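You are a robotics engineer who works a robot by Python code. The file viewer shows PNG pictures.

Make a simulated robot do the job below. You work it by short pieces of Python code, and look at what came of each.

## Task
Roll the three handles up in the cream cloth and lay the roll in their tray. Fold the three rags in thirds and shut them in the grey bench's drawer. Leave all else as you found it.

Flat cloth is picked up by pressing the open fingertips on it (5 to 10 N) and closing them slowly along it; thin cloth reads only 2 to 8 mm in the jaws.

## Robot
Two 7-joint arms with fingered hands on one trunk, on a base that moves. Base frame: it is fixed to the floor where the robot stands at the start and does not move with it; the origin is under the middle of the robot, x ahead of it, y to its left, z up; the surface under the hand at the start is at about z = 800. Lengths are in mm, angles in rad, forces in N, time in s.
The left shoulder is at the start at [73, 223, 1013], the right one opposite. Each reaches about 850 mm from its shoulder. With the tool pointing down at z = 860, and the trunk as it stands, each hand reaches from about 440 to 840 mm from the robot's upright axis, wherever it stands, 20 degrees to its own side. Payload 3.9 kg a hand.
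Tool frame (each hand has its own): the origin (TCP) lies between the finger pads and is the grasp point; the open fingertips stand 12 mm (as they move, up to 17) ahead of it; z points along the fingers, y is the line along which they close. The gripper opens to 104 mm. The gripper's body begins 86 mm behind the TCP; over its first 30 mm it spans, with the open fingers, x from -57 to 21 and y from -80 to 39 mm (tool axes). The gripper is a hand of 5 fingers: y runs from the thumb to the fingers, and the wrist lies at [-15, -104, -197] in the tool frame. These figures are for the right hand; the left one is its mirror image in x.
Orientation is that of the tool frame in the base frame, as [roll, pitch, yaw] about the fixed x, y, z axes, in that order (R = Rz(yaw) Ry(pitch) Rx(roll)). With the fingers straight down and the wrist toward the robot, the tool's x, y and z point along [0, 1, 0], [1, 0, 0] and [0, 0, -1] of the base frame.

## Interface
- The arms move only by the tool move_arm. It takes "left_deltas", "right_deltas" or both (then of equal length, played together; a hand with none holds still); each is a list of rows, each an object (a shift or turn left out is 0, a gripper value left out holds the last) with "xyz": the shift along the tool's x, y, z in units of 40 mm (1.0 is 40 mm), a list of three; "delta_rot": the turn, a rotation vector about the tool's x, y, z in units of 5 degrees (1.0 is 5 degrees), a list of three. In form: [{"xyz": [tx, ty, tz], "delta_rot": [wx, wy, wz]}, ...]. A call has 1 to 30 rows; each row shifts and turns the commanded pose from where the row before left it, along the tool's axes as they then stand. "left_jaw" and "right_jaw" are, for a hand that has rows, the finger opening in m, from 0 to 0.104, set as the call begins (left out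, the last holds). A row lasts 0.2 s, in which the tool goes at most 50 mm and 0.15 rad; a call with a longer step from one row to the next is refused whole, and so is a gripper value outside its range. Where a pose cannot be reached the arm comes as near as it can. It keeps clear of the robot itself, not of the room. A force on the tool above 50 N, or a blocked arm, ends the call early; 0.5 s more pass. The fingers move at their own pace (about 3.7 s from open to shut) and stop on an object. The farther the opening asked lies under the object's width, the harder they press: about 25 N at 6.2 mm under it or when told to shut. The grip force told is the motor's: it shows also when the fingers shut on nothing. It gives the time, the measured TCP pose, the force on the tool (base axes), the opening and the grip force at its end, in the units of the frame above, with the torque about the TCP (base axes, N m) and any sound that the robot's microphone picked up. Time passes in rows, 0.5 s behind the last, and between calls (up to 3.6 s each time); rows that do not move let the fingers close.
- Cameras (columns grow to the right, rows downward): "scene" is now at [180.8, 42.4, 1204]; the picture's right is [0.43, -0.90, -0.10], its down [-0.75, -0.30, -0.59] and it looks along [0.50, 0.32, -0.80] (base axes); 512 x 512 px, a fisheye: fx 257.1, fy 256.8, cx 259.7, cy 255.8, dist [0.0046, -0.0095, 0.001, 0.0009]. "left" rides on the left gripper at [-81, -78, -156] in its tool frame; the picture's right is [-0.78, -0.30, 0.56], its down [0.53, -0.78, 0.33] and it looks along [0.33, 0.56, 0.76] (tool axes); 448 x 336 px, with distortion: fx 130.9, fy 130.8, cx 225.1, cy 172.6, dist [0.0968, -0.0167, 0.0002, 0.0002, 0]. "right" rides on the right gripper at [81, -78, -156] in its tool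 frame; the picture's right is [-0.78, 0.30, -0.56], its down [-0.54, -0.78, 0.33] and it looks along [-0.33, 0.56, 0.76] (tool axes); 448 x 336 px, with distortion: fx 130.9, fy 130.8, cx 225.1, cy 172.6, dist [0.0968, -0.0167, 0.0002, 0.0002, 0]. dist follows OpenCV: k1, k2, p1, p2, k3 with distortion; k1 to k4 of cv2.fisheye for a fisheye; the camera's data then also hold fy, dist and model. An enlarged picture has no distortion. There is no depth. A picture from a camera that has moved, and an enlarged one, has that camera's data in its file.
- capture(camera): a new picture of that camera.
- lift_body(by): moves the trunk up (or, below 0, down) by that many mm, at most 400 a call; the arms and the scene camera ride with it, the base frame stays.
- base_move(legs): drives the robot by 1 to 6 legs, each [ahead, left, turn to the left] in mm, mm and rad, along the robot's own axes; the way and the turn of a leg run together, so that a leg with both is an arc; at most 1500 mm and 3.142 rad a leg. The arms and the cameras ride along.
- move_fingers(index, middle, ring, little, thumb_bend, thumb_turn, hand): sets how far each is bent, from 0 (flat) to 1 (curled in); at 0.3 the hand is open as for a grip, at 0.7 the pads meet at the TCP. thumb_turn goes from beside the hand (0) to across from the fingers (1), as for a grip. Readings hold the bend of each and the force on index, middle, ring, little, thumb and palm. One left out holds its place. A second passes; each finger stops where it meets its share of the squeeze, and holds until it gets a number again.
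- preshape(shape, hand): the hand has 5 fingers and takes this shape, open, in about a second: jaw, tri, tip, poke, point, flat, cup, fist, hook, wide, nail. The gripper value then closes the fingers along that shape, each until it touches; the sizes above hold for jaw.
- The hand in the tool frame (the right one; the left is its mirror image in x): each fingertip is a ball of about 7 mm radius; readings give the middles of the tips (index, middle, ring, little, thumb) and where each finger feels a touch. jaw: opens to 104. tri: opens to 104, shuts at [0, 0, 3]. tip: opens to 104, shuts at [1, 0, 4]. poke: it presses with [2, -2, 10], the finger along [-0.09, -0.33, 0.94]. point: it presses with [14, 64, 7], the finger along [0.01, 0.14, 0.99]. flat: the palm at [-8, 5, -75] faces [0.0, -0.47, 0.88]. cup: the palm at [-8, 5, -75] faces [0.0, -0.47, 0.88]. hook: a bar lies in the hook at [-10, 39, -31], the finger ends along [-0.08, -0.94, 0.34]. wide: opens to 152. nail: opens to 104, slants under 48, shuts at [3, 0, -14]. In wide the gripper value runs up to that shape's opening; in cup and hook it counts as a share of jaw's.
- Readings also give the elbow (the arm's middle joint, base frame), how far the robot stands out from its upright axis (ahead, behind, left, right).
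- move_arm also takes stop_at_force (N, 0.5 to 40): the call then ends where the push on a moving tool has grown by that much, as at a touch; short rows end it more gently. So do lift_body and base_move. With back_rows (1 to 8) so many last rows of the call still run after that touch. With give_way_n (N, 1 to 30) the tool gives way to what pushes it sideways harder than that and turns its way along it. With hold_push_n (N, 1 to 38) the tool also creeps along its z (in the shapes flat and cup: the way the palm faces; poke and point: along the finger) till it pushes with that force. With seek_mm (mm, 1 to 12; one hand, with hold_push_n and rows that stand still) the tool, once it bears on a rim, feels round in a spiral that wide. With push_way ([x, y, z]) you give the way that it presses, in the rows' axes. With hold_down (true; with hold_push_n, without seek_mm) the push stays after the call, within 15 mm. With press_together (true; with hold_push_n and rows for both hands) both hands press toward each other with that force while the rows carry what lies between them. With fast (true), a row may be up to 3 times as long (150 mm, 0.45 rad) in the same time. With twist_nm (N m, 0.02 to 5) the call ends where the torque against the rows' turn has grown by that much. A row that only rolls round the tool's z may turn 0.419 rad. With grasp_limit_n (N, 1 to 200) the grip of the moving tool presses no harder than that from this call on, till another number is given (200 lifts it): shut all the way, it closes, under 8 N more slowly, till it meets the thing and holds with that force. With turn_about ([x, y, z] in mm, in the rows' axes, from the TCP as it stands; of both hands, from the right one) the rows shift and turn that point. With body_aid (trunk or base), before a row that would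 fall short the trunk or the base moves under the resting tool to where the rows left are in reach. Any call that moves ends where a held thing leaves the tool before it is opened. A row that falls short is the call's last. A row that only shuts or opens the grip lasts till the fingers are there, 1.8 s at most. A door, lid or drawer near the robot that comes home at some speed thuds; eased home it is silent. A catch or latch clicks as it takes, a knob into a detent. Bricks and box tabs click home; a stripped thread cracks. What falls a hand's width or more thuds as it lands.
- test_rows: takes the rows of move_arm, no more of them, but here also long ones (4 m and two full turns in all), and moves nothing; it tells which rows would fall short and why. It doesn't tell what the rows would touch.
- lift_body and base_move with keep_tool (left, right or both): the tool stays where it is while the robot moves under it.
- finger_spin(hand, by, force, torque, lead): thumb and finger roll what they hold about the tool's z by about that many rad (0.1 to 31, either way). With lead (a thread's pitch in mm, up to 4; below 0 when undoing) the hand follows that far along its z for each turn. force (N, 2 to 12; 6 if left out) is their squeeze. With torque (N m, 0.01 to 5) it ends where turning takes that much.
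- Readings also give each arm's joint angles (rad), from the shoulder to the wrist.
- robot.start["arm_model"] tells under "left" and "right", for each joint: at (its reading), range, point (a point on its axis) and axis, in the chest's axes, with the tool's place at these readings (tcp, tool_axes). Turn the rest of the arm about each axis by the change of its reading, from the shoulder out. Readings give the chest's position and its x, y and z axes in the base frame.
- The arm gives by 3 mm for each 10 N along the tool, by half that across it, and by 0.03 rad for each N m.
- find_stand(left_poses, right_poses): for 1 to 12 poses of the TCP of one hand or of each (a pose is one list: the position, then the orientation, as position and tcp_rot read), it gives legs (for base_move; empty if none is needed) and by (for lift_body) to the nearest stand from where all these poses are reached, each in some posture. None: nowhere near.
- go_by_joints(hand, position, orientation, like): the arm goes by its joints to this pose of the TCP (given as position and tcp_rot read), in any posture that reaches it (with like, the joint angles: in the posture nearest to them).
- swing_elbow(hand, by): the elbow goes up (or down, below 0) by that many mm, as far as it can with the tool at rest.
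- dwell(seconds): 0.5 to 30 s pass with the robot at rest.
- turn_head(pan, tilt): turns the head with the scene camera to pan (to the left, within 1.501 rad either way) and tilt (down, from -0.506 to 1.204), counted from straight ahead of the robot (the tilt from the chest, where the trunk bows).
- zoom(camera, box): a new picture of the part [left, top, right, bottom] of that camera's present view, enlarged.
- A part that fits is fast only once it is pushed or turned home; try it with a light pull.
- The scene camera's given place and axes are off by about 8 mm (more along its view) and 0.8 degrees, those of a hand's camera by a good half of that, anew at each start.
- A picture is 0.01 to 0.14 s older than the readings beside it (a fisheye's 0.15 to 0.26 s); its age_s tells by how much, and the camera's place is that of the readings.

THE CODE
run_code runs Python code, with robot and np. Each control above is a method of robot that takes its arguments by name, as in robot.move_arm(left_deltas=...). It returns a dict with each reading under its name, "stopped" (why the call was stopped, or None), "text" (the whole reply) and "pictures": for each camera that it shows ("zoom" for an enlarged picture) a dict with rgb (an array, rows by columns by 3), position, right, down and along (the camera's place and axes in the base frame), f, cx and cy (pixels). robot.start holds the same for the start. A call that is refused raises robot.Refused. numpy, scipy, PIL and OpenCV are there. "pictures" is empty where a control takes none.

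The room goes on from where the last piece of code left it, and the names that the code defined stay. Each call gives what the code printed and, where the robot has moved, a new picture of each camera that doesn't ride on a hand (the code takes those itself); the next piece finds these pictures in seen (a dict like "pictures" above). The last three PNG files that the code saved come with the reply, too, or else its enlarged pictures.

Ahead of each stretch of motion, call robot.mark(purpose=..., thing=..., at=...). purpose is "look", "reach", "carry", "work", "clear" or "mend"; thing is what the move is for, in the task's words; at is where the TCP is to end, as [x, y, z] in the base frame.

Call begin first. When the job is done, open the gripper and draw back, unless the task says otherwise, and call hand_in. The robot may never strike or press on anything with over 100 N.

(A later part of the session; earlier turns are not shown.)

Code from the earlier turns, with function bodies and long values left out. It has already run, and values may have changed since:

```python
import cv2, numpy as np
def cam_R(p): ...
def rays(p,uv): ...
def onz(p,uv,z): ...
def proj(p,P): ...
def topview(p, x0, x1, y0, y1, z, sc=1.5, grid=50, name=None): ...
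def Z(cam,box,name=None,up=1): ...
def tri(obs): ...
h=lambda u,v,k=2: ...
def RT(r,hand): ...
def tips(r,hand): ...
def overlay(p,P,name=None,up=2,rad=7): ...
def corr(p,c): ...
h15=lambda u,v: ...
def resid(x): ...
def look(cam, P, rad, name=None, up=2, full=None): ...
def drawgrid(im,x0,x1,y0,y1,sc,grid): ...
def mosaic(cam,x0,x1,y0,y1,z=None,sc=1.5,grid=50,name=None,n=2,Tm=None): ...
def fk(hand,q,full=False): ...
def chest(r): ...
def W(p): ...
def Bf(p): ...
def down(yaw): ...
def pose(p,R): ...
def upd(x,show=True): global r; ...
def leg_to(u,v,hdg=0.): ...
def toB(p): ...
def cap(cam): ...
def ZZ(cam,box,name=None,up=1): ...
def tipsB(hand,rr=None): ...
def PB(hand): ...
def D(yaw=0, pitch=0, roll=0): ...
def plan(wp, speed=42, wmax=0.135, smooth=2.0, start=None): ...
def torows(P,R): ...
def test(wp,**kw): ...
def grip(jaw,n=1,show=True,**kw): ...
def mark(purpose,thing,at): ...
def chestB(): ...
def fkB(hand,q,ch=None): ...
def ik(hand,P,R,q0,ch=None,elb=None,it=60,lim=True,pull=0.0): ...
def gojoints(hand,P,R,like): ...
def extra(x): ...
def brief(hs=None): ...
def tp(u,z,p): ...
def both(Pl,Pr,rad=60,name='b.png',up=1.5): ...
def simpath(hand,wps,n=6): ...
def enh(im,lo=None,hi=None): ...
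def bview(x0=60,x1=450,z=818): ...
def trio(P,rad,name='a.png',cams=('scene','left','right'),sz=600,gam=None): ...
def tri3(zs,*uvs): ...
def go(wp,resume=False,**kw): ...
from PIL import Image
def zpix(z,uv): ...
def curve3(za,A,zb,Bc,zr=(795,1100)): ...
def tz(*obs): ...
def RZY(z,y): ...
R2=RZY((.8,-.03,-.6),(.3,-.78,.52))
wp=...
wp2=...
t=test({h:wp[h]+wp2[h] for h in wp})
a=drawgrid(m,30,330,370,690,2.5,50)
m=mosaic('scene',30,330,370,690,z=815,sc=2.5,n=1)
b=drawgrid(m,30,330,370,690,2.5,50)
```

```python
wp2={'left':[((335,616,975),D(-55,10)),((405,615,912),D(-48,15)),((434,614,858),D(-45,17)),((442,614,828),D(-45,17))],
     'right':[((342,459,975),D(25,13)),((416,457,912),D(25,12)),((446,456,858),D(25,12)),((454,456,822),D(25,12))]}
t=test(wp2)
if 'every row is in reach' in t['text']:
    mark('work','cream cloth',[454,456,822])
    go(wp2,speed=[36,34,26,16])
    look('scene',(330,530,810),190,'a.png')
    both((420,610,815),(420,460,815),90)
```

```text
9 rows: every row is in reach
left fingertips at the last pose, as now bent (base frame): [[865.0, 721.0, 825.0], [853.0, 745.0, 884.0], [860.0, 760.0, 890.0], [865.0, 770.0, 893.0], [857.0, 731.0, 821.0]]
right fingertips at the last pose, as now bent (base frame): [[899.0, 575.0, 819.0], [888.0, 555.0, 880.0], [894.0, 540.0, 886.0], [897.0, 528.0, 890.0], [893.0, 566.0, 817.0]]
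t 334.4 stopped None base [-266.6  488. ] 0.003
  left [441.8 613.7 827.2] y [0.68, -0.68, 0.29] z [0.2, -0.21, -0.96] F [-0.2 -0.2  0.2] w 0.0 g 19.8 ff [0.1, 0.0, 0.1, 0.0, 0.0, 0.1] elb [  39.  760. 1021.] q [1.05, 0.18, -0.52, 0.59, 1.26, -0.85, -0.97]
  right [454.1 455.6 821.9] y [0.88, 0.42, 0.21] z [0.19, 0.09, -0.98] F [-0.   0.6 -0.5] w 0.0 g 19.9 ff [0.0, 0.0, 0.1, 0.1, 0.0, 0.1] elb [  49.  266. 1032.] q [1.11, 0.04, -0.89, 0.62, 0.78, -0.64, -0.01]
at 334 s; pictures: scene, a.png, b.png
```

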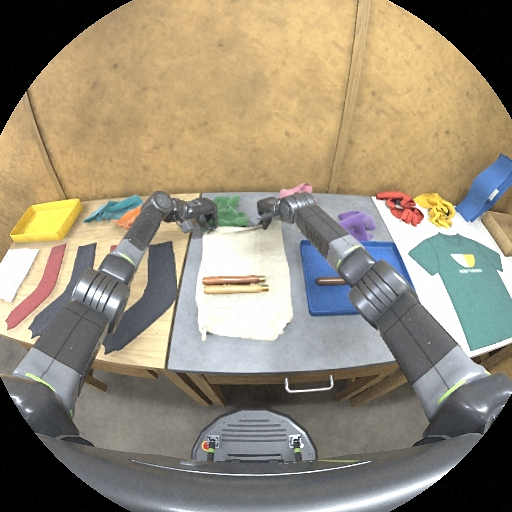

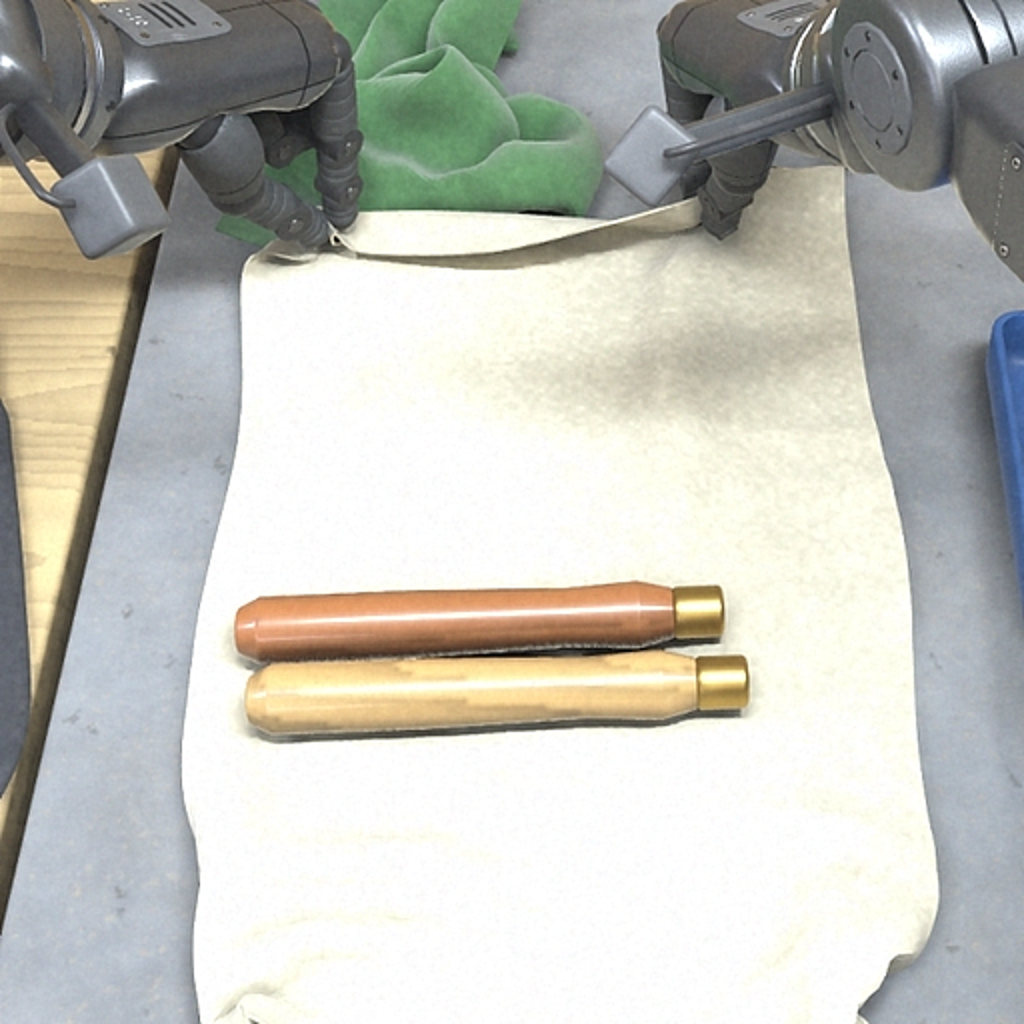

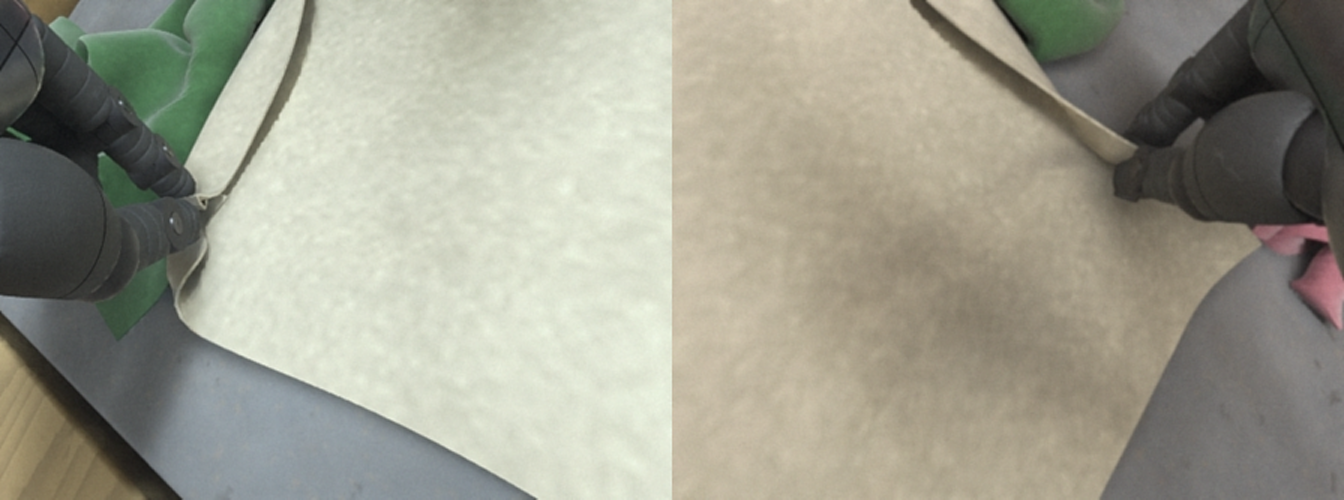

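```python
mark('clear','cream cloth',[440,622,872])
go({'left':[((444,617,838),D(-45,17))]},jaw={'left':30},speed=4,still=1,show=False)
go({'left':[((440,622,872),D(-45,17))]},speed=20,resume=True)
look('scene',(430,530,810),150,'a.png')
both((430,600,815),(430,480,815),90)
```

```text
t 337.8 stopped None base [-266.6  488. ] 0.003
  left [439.6 623.  872.9] y [0.68, -0.67, 0.3] z [0.21, -0.21, -0.95] F [ 0.1  0.4 -0.3] w 29.8 g 0.1 ff [0.1, 0.0, 0.1, 0.0, 0.0, 0.0] elb [  34.  783. 1021.] q [1.04, 0.26, -0.53, 0.77, 1.21, -0.92, -0.81]
  right [454.1 455.4 821.9] y [0.88, 0.42, 0.21] z [0.19, 0.09, -0.98] F [ 0.   0.  -0.5] w 0.0 g 20.1 ff [0.1, 0.1, 0.0, 0.0, 0.1, 0.0] elb [  49.  266. 1032.] q [1.11, 0.04, -0.89, 0.62, 0.78, -0.64, -0.01]
at 338 s; pictures: scene, a.png, b.png
```

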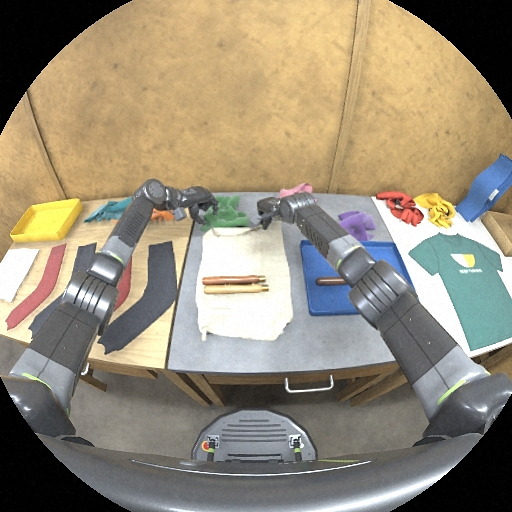

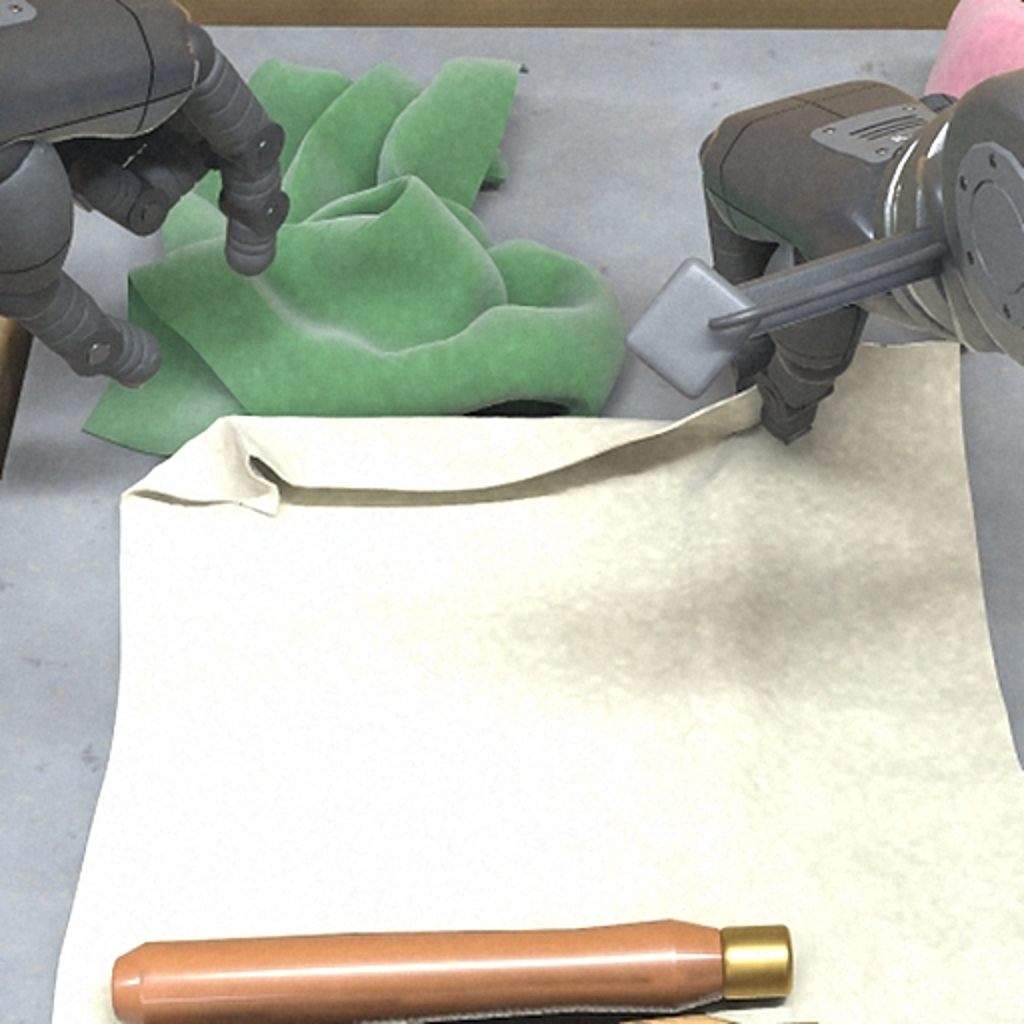

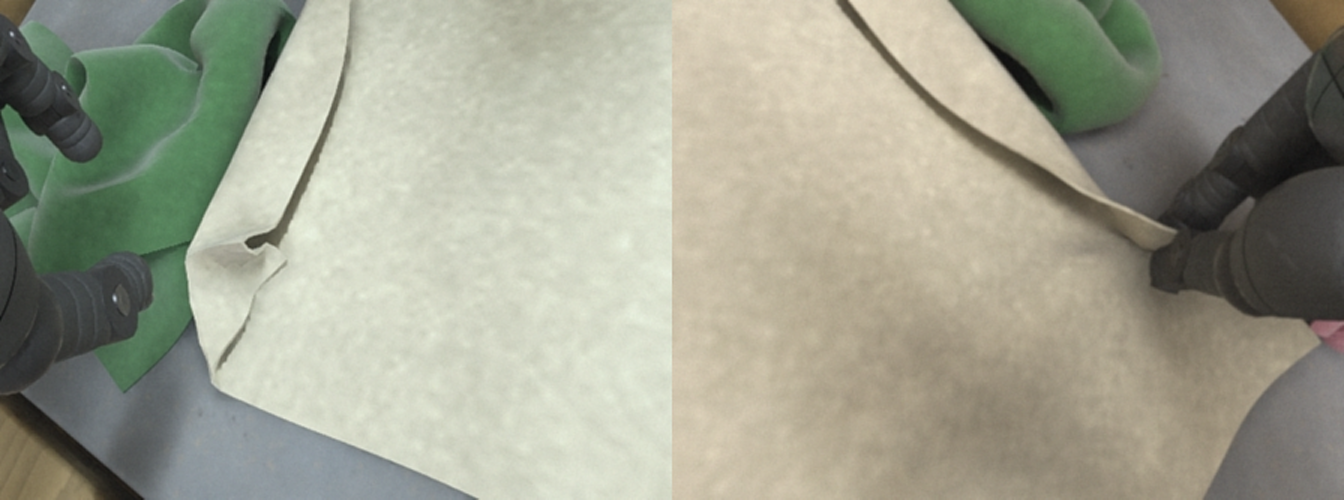

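```python
mark('clear','cream cloth',[440,448,875])
go({'right':[((454,455,828),D(25,12))]},jaw={'right':30},speed=4,still=1,show=False)
go({'right':[((450,453,850),D(25,12)),((440,448,875),D(25,12))]},speed=24,resume=True)
z1=trio((435,590,815),80,'a.png',cams=('scene','left'),sz=700)
mosaic('scene',50,500,360,690,z=803,sc=2.2,n=1,name='b.png')
```

```text
t 340.9 stopped None base [-266.6  488. ] 0.003
  left [439.6 622.7 872.7] y [0.68, -0.67, 0.3] z [0.21, -0.21, -0.95] F [ 0.2  0.4 -0.4] w 29.8 g 0.1 ff [0.1, 0.0, 0.0, 0.0, 0.0, 0.0] elb [  34.  782. 1021.] q [1.04, 0.25, -0.53, 0.77, 1.21, -0.92, -0.81]
  right [439.8 447.6 874.9] y [0.89, 0.41, 0.21] z [0.19, 0.09, -0.98] F [ 0.3 -0.1 -0.8] w 28.8 g 0.1 ff [0.1, 0.1, 0.0, 0.0, 0.0, 0.1] elb [  49.  227. 1036.] q [1.12, 0.16, -0.93, 0.91, 0.74, -0.81, 0.16]
offsets [   0  700 1642]
at 341 s; pictures: scene, a.png, b.png
```

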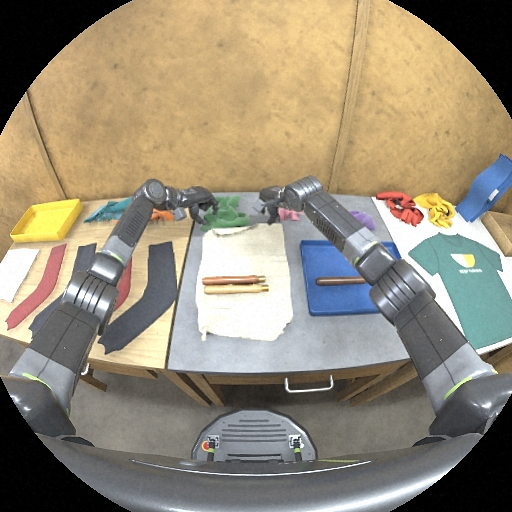

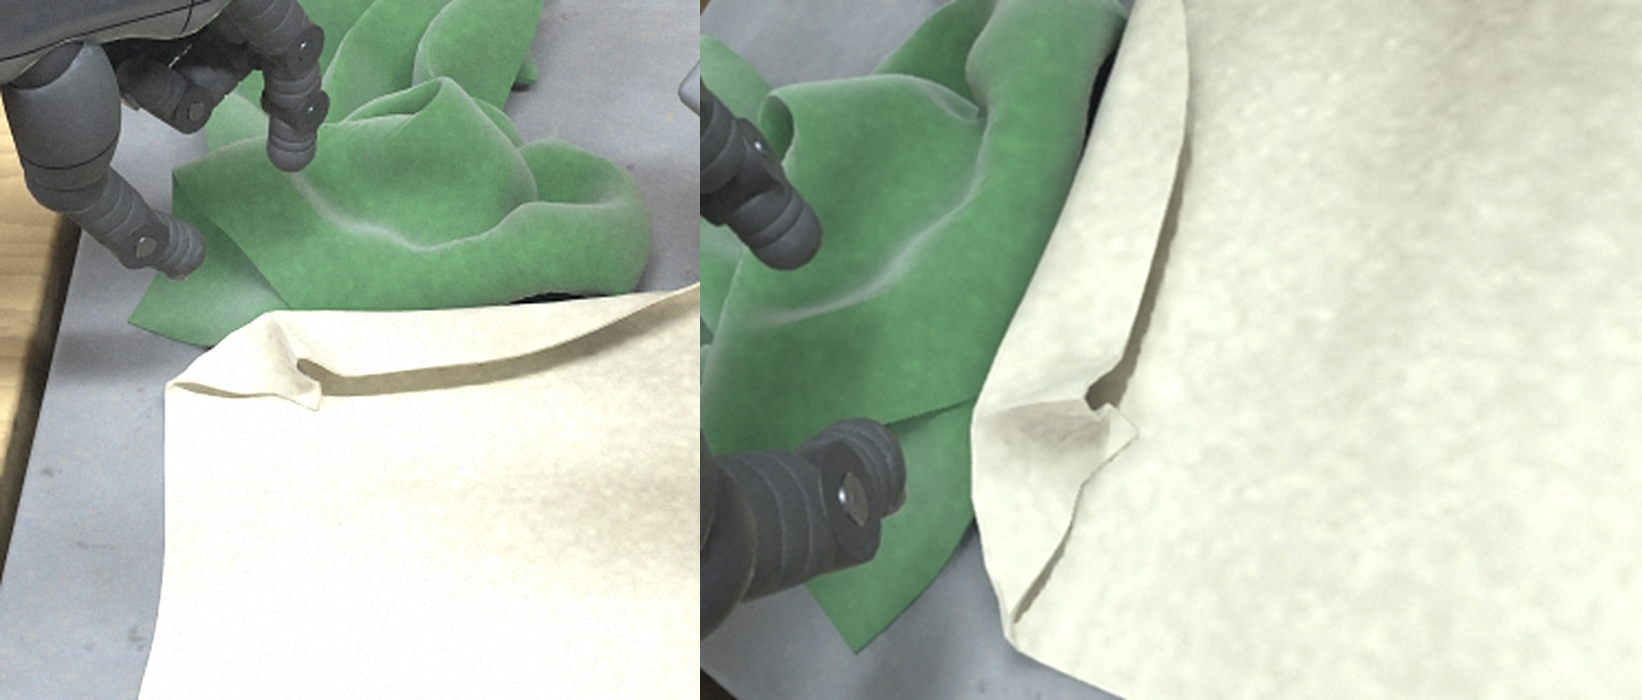

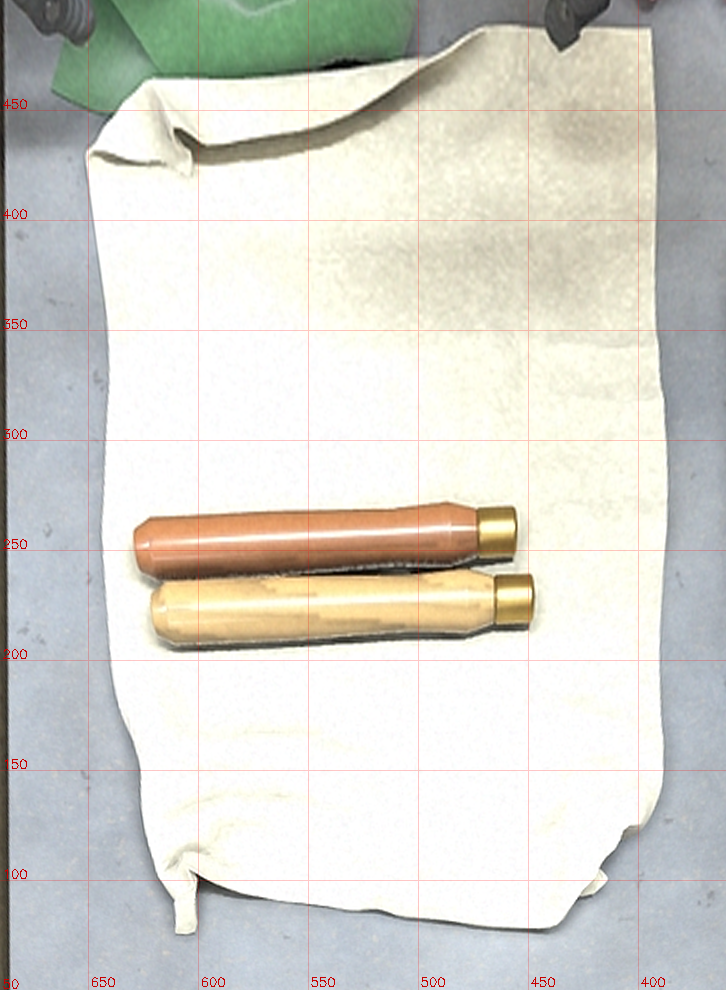

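```python
def thumb_tcp(P,R,w): return np.array(P,float)-R@np.array([0,-(w/2+8),2.5])
Rs=D(-15,35); w=96
L=[(thumb_tcp(p,R_,w),R_) for p,R_ in [((395,612,850),D(-28,28)),((402,605,822),Rs),((420,604,811),Rs),((442,604,813),Rs),((462,604,826),Rs),((474,604,842),Rs),((455,606,868),Rs)]]
Rt=[((400,385,895),D(18,9)),((345,320,900),D(10,5)),((305,280,895),D(6,3)),((275,255,888),D(3,1)),((255,242,880),D(2)),((245,236,874),D(2)),((239.4,234.3,868),D(2))]
wp={'left':L,'right':Rt}
t=test(wp)
if 'every row is in reach' in t['text']:
    mark('work','cream cloth',L[-2][0])
    go(wp,jaw={'left':w,'right':36},speed=[36,32,24,18,18,18,26])
    print(tipsB('left').round())
    z1=trio((435,590,815),80,'a.png',cams=('scene','left'),sz=600)
```

```text
11 rows: every row is in reach
left fingertips at the last pose, as now bent (base frame): [[941.0, 711.0, 911.0], [892.0, 727.0, 938.0], [887.0, 744.0, 944.0], [884.0, 756.0, 948.0], [904.0, 716.0, 886.0]]
right fingertips at the last pose, as now bent (base frame): [[733.0, 328.0, 864.0], [709.0, 315.0, 915.0], [708.0, 298.0, 923.0], [709.0, 287.0, 930.0], [688.0, 320.0, 865.0]]
t 345.2 stopped None base [-266.6  488. ] 0.003
  left [497.9 594.1 901.4] y [0.79, -0.22, 0.57] z [0.56, -0.15, -0.82] F [0.3 0.4 0. ] w 95.0 g 0.1 ff [0.0, 0.0, 0.1, 0.0, 0.1, 0.0] elb [ 15. 734. 979.] q [0.9, 0.1, -0.41, 0.92, 0.37, -0.46, 0.0]
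  right [239.9 234.8 868. ] y [1.0, 0.04, 0.0] z [0.0, 0.0, -1.0] F [ 0.6  0.  -0.6] w 33.3 g 0.0 ff [0.0, 0.0, 0.0, 0.0, 0.0, 0.0] elb [ -94.   23. 1014.] q [0.72, 0.87, -0.77, 1.91, 0.65, -1.29, 0.74]
[[543. 582. 928.]
 [471. 610. 938.]
 [468. 627. 943.]
 [467. 640. 947.]
 [456. 606. 867.]]
offsets [   0  600 1407]
at 345 s; pictures: scene, a.png
```

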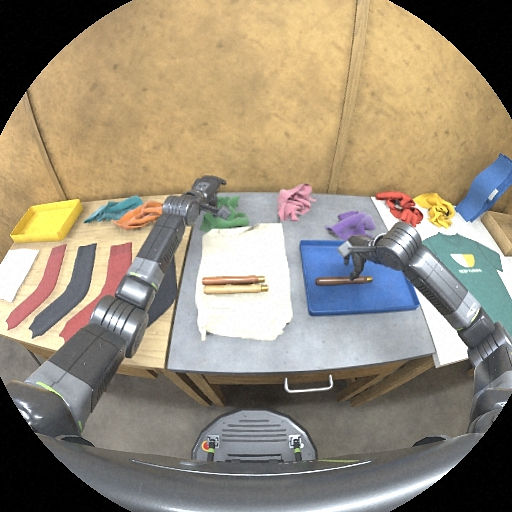

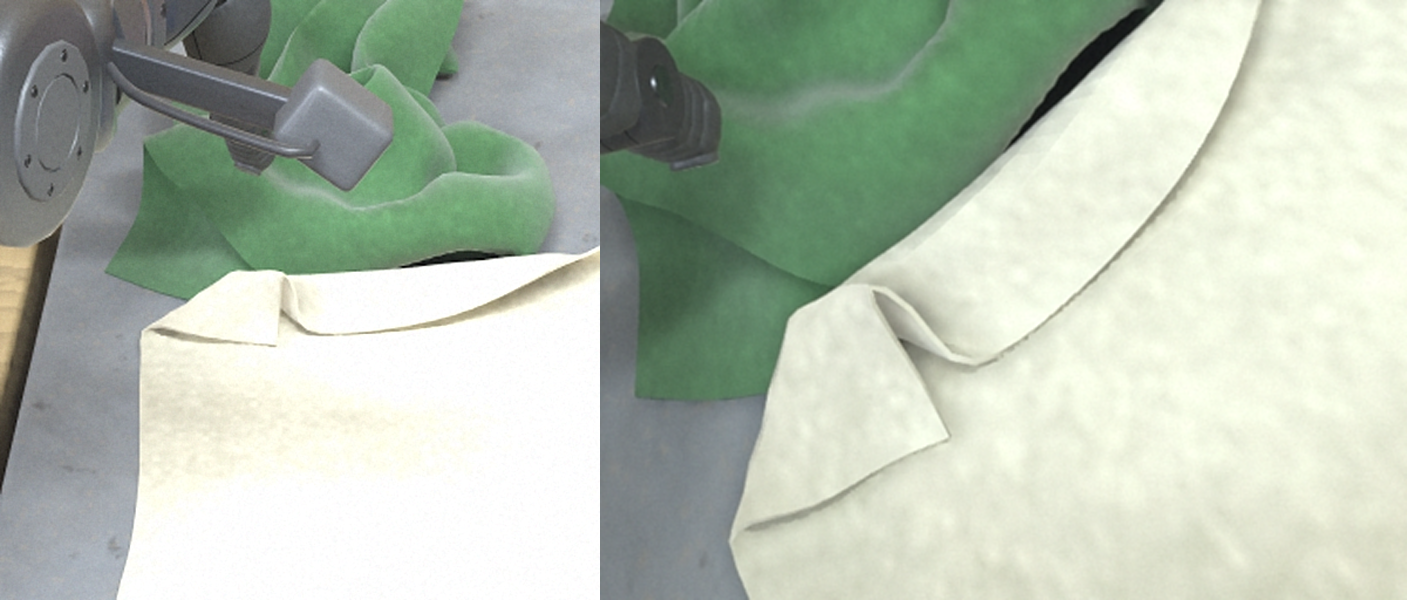

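```python
for a,b in [((277,345),(948,437)),((280,275),(872,290)),((310,333),(975,365)),((143,331),(735,535)),((232,271),(790,317))]: print(tri3(z1,a,b))
z2=trio((232,615,815),35,'a.png',cams=('scene','left'),sz=600)
```

```text
(array([421.9, 601.3, 804.6]), array([1.5, 1.5]))
(array([437.6, 598.6, 823.9]), array([0.4, 0.4]))
(array([429.5, 590.6, 803.1]), array([1.7, 1.7]))
(array([426.6, 648.7, 806.9]), array([0.5, 0.5]))
(array([444.3, 617.4, 820.3]), array([1., 1.]))
offsets [   0  600 1407]
at 345 s; pictures: a.png
```

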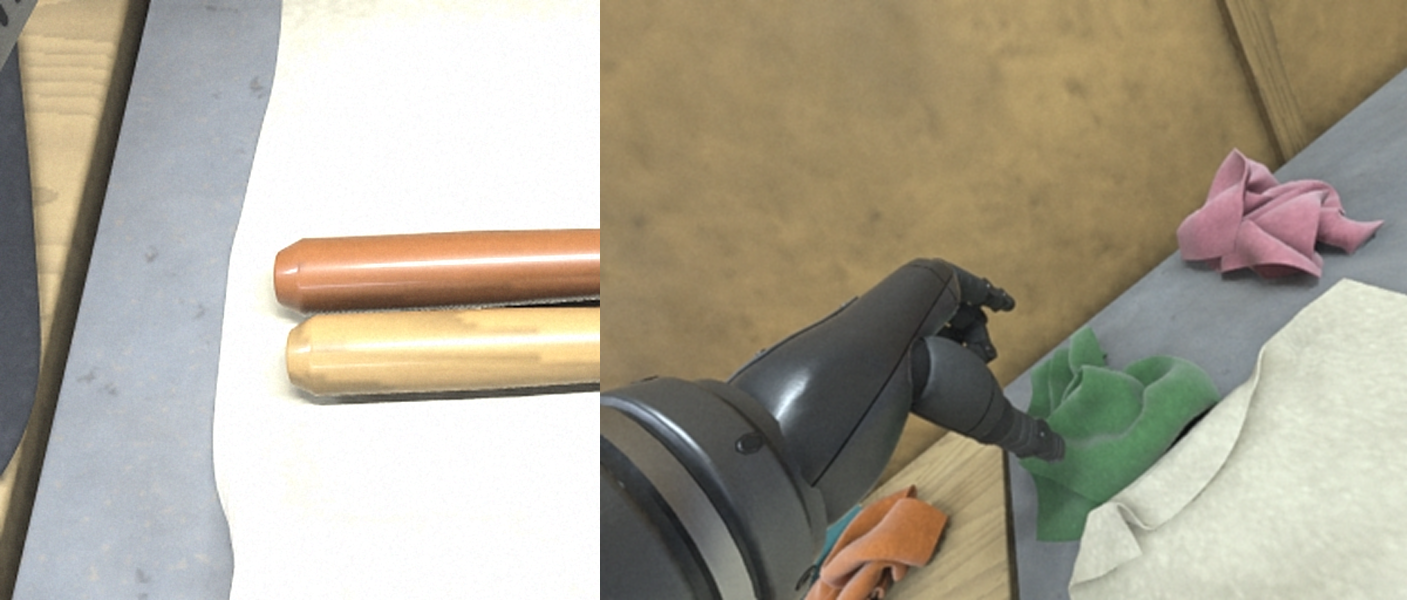

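```python
L=[(thumb_tcp(p,Rs,w),Rs) for p in [(420,596,845),(418,594,819),(431,595,810.5),(436,607,810.5),(440,622,812),(450,639,819),(465,654,830),(462,660,856)]]
t=test({'left':L})
if 'every row is in reach' in t['text']:
    mark('mend','cream cloth',L[-2][0])
    go({'left':L},speed=[34,24,14,12,14,16,18,24],smooth=1.0)
    z1=trio((435,590,815),80,'a.png',cams=('scene','left'),sz=600)
```

```text
7 rows: every row is in reach
left fingertips at the last pose, as now bent (base frame): [[967.0, 762.0, 918.0], [892.0, 782.0, 926.0], [887.0, 799.0, 932.0], [884.0, 811.0, 936.0], [877.0, 774.0, 856.0]]
t 347.8 stopped None base [-266.6  488. ] 0.003
  left [505.2 648.7 890.8] y [0.79, -0.21, 0.57] z [0.55, -0.15, -0.82] F [0.3 0.3 0.4] w 95.0 g 0.1 ff [0.0, 0.0, 0.1, 0.0, 0.1, 0.0] elb [ 18. 777. 994.] q [0.95, 0.24, -0.56, 0.85, 0.65, -0.36, -0.08]
  right [239.8 234.6 868.1] y [1.0, 0.04, 0.0] z [0.0, 0.0, -1.0] F [ 0.5 -0.3 -0.7] w 33.3 g 0.0 ff [0.0, 0.0, 0.0, 0.0, 0.0, 0.1] elb [ -94.   23. 1014.] q [0.72, 0.87, -0.77, 1.91, 0.65, -1.29, 0.74]
offsets [   0  600 1407]
at 348 s; pictures: scene, a.png
```

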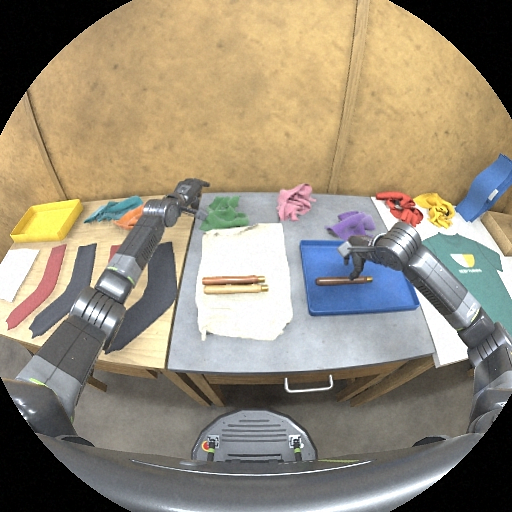

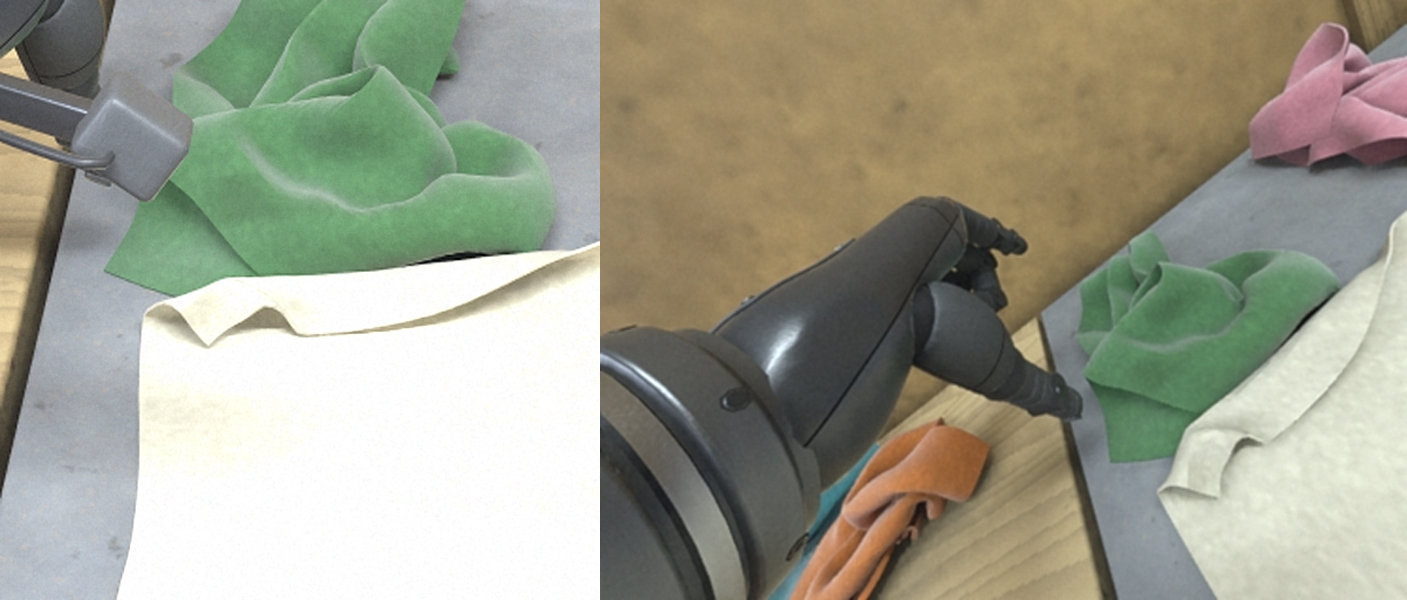

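```python
print(onz(z2[0],zpix(z2[0],[(277,277),(288,356),(599,268),(599,348),(228,300)]),815).round(1))
m=mosaic('scene',170,290,370,660,z=815,sc=4,n=1); Image.fromarray(drawgrid(m,170,290,370,660,4,10)).save('a.png')
m=mosaic('scene',40,170,370,660,z=803,sc=4,n=1); Image.fromarray(drawgrid(enh(m,120,256),40,170,370,660,4,10)).save('b.png')
```

```text
[[241.1 624.5 815. ]
 [212.5 617.3 815. ]
 [244.1 527.1 815. ]
 [215.  525.8 815. ]
 [232.6 638.  815. ]]
at 348 s; pictures: a.png, b.png
```

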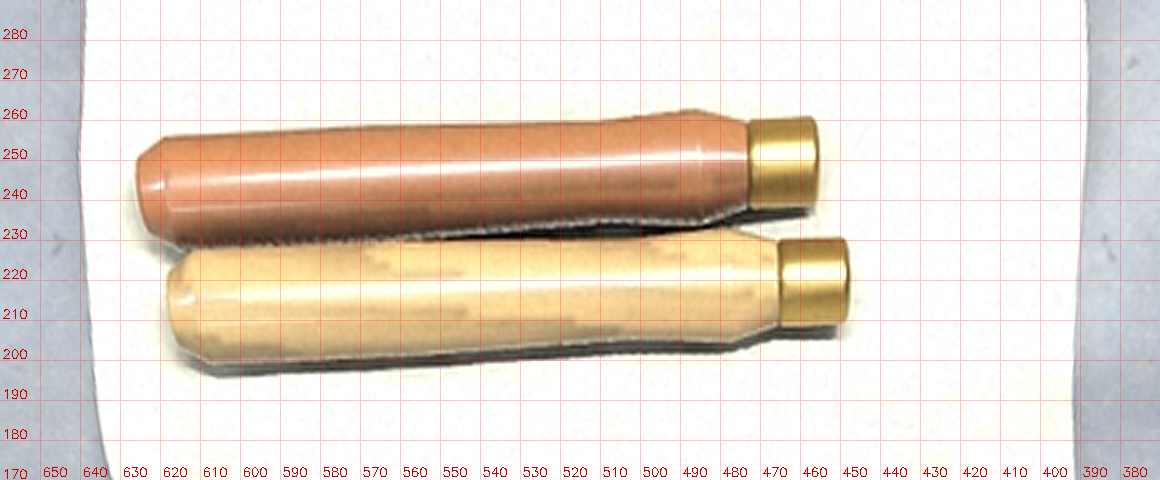

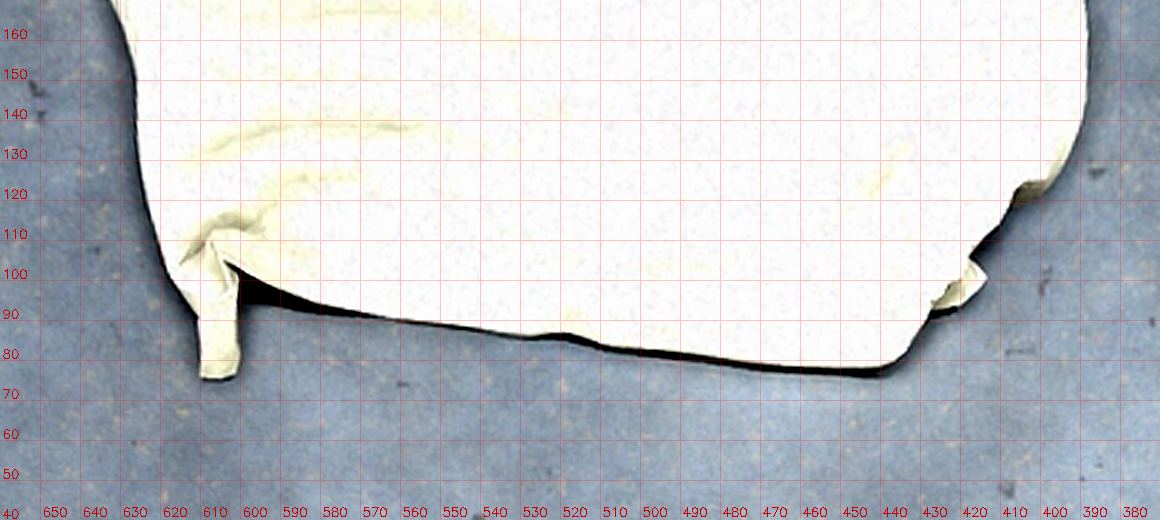

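```python
mark('reach','handles',[239.4,234.3,820])
upd(robot.preshape(shape='jaw',hand='right'),False)
Rp=D(-80,25); w=60
L=[(thumb_tcp(p,R_,w),R_) for p,R_ in [((370,662,868),D(-45,30)),((280,660,848),D(-75,26)),((242,646,817),Rp)]]
Rt=[((239.4,234.3,862),D(2)),((239.4,234.3,852),D(2)),((239.4,234.3,845),D(2))]
t=test({'left':L+[(thumb_tcp((243,608,816),Rp,w),Rp)]})
mark('work','handles',thumb_tcp((243,608,816),Rp,w))
go({'left':L,'right':Rt},jaw={'left':w,'right':40},speed=[42,38,22],show=False)
go({'left':[(thumb_tcp((243,608,816),Rp,w),Rp)]},speed=9)
print(tipsB('left').round(1))
m=mosaic('scene',170,290,370,660,z=815,sc=4,n=1); Image.fromarray(drawgrid(m,170,290,370,660,4,10)).save('a.png')
both((230,600,815),(239,234,815),70)
```

```text
13 rows: every row is in reach
left fingertips at the last pose, as now bent (base frame): [[692.0, 614.0, 854.0], [678.0, 687.0, 876.0], [691.0, 698.0, 882.0], [702.0, 705.0, 887.0], [662.0, 709.0, 808.0]]
t 354.0 stopped None base [-266.6  488. ] 0.003
  left [248.6 574.7 834.4] y [0.16, -0.89, 0.42] z [0.07, -0.42, -0.91] F [-0.1  0.9  0.2] w 60.2 g 0.0 ff [0.0, 0.0, 0.0, 0.1, 0.3, 0.1] elb [-48. 870. 969.] q [0.74, 0.55, -0.74, 1.32, 1.79, -1.06, -1.2]
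  right [239.6 234.1 844.7] y [1.0, 0.03, -0.0] z [-0.0, 0.0, -1.0] F [ 0.3  0.1 -0.3] w 40.6 g 0.0 ff [0.0, 0.0, 0.1, 0.0, 0.0, 0.0] elb [ -99.   26. 1006.] q [0.68, 0.86, -0.78, 1.88, 0.61, -1.24, 0.75]
[[254.9 539.5 845.6]
 [253.2 599.7 875.2]
 [266.8 608.4 882.1]
 [278.6 613.9 886.2]
 [242.3 608.  816.4]]
at 354 s; pictures: scene, a.png, b.png
```

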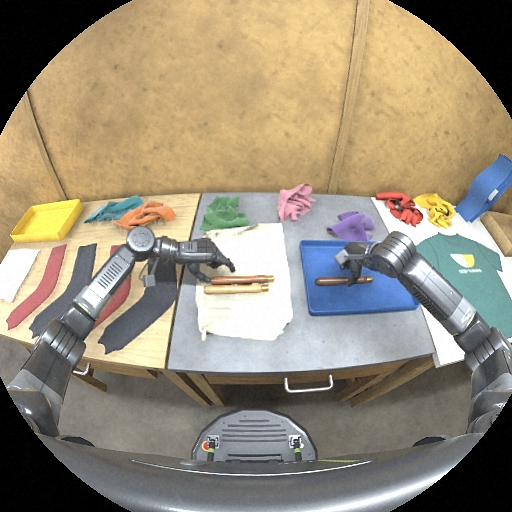

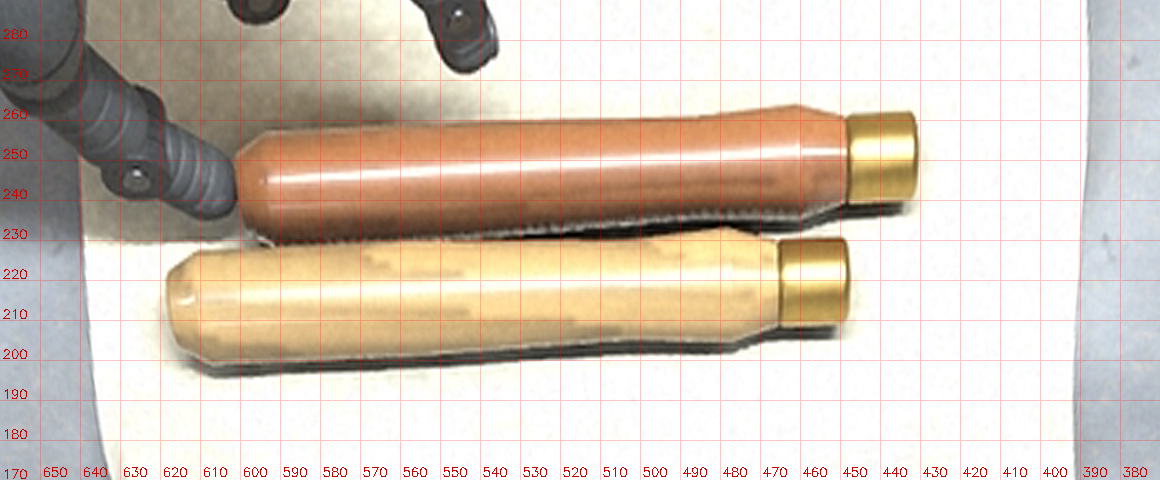

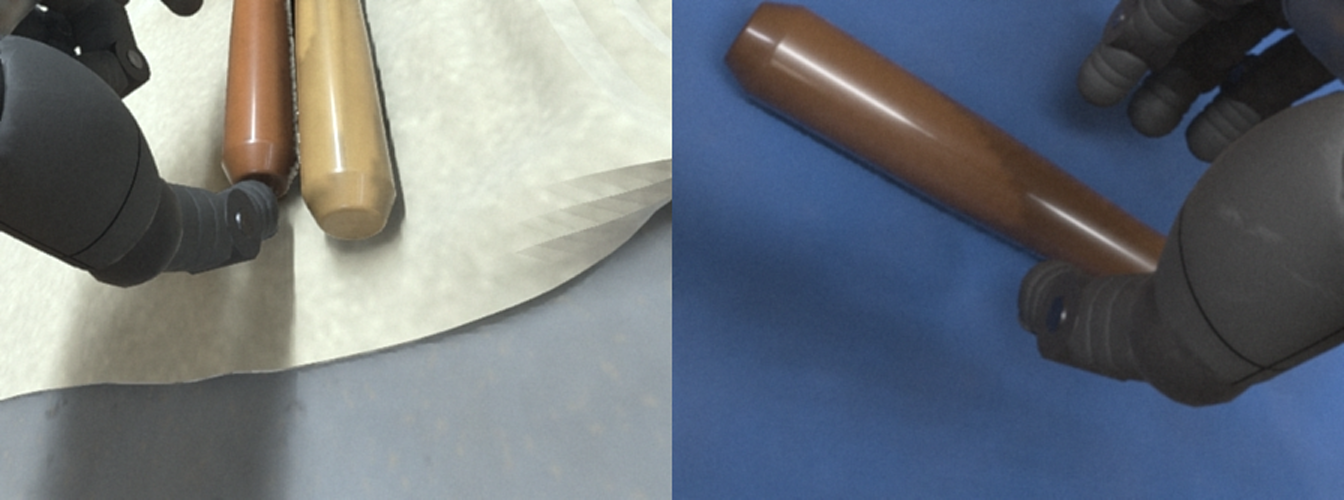

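```python
L=[(thumb_tcp(p,Rp,w),Rp) for p in [(238,630,818),(222,636,818),(213,631,816.5)]]
Rt=[((239.4,234.3,836),D(2)),((239.4,234.3,827),D(2)),((239.4,234.3,820),D(2))]
mark('work','handles',thumb_tcp((214,608,816),Rp,w))
go({'left':L,'right':Rt},speed=[20,16,12],smooth=1.0,show=False)
go({'left':[(thumb_tcp((214,608,816),Rp,w),Rp)],'right':[((239.4,234.3,820),D(2))]},jaw={'right':12},speed=7,still=2,grasp_limit_n=12)
m=mosaic('scene',170,290,370,660,z=815,sc=4,n=1); Image.fromarray(drawgrid(m,170,290,370,660,4,10)).save('a.png')
both((230,600,815),(239,234,815),70)
```

```text
t 357.4 stopped None base [-266.6  488. ] 0.003
  left [220.1 574.9 834.3] y [0.15, -0.89, 0.42] z [0.08, -0.42, -0.91] F [0.  0.8 0.2] w 60.2 g 0.0 ff [0.0, 0.1, 0.0, 0.0, 0.3, 0.0] elb [-68. 888. 966.] q [0.68, 0.61, -0.74, 1.46, 1.78, -1.01, -1.16]
  right [239.5 233.7 820.5] y [1.0, 0.03, 0.0] z [0.0, 0.0, -1.0] F [ 0.5 -0.2  0.8] w 20.5 g 12.0 ff [6.4, 2.3, 1.5, 0.0, 9.5, 0.1] elb [-103.   29.  997.] q [0.64, 0.84, -0.79, 1.84, 0.57, -1.18, 0.75]
   + left_mean force [-0.1, 0.88, 0.17]
   + right_mean force [0.4, -0.17, 0.66]
   + right_touch [[7.8, 13.1, 4.9], [-11.7, 11.6, 5.3], [-27.2, 10.4, 2.4], None, [0.6, -12.1, 4.7]]
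at 357 s; pictures: scene, a.png, b.png
```

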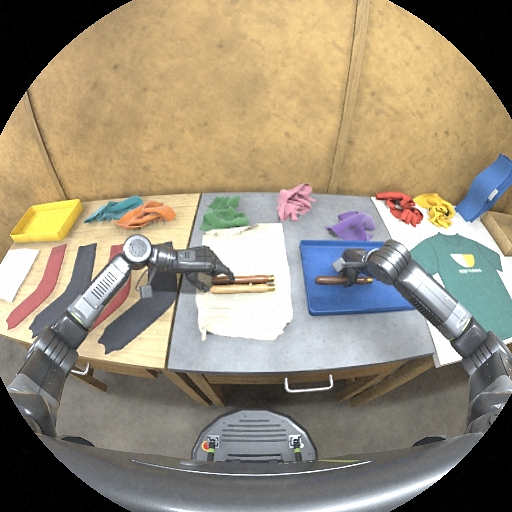

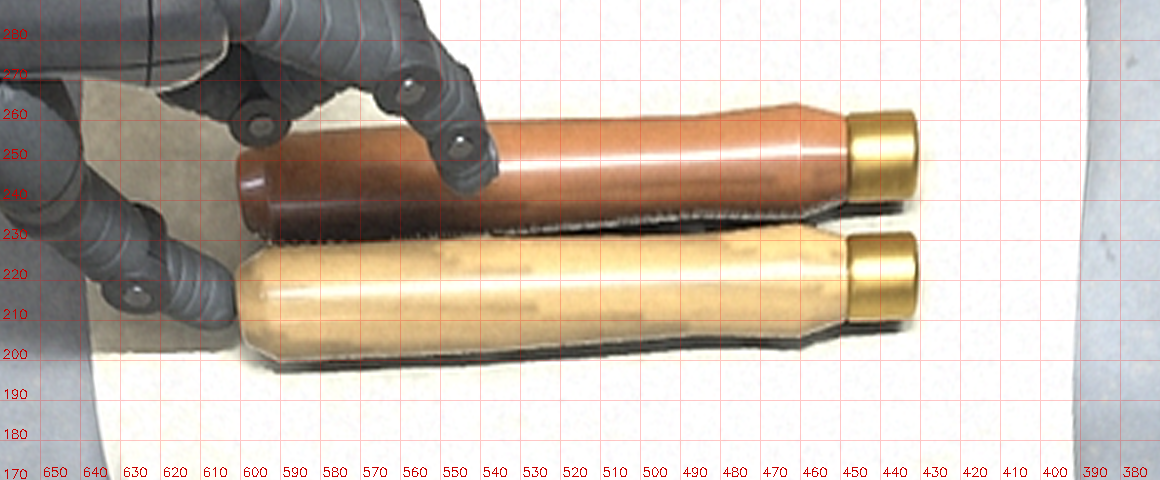

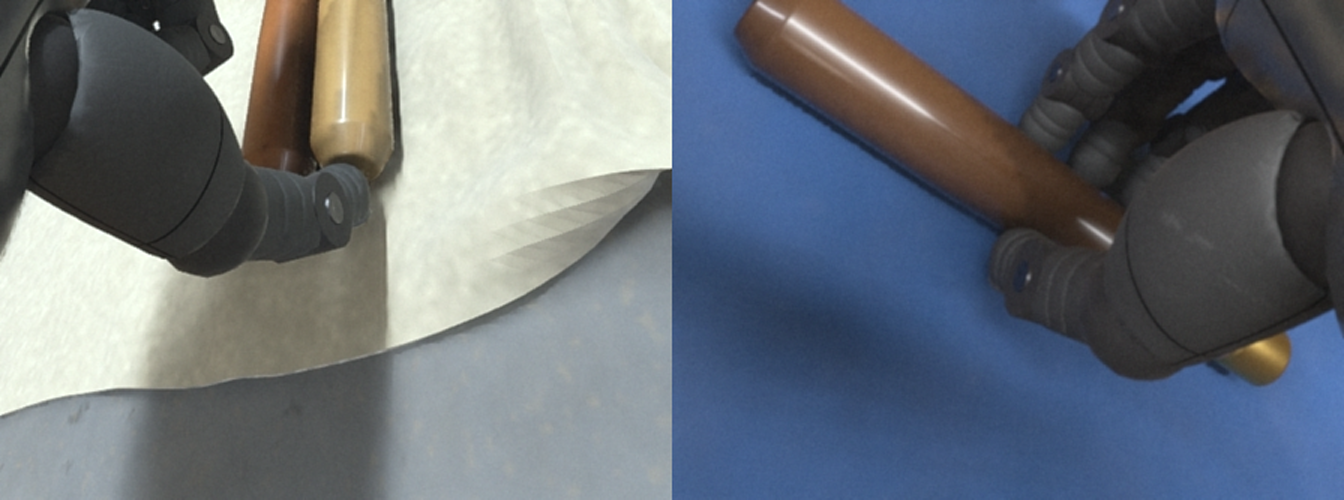

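```python
L=[((222,580,862),D(-82,20)),((258,545,860),D(-87,8)),((279,522,838),D(-90)),((278,520,818.5),D(-90))]
Rt=[((239.4,234.3,845),D(2)),((236,245,872),D(2)),((228,275,884),D(1)),((220,305,888),D(0))]
t=test({'left':L+[((237,520,818.5),D(-90))],'right':Rt+[Rt[-1]]})
if 'every row is in reach' in t['text']:
    mark('work','handles',[237,520,818.5])
    go({'left':L,'right':Rt},jaw={'left':92},speed=[22,32,28,16],show=False)
    go({'left':[((238,520,818.5),D(-90))]},speed=8)
    print(tipsB('left').round(1))
    m=mosaic('scene',150,290,370,660,z=815,sc=4,n=1); Image.fromarray(drawgrid(m,150,290,370,660,4,10)).save('a.png')
    both((210,520,815),(220,305,885),110)
```

```text
8 rows: every row is in reach
left fingertips at the last pose, as now bent (base frame): [[677.0, 570.0, 814.0], [680.0, 612.0, 865.0], [696.0, 617.0, 874.0], [707.0, 620.0, 880.0], [667.0, 644.0, 815.0]]
right fingertips at the last pose, as now bent (base frame): [[699.0, 400.0, 883.0], [701.0, 383.0, 883.0], [701.0, 367.0, 888.0], [703.0, 351.0, 900.0], [665.0, 391.0, 884.0]]
t 361.6 stopped None base [-266.6  488. ] 0.003
  left [238.1 520.7 818.9] y [0.0, -1.0, -0.0] z [-0.0, 0.0, -1.0] F [ 0.3  0.5 -0.1] w 93.4 g 0.2 ff [0.1, 0.0, 0.0, 0.0, 0.1, 0.0] elb [  16.  816. 1010.] q [1.0, 0.38, -1.06, 1.28, 1.46, -1.21, -0.91]
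  right [219.9 305.3 887.9] y [1.0, 0.01, -0.0] z [-0.0, 0.0, -1.0] F [ 0.4  0.2 -1.3] w 20.2 g 12.3 ff [5.2, 2.3, 1.6, 0.0, 9.1, 0.0] elb [-62.  59. 998.] q [0.78, 0.72, -0.83, 2.01, 0.54, -1.51, 0.9]
   + right_touch [[6.6, 13.2, 5.4], [-10.0, 11.8, 4.4], [-26.7, 9.5, 2.1], None, [0.0, -11.9, 4.8]]
[[238.9 467.9 815. ]
 [247.  524.8 866. ]
 [263.  528.6 875.9]
 [275.  528.8 882.5]
 [238.8 573.6 817. ]]
at 362 s; pictures: scene, a.png, b.png
```

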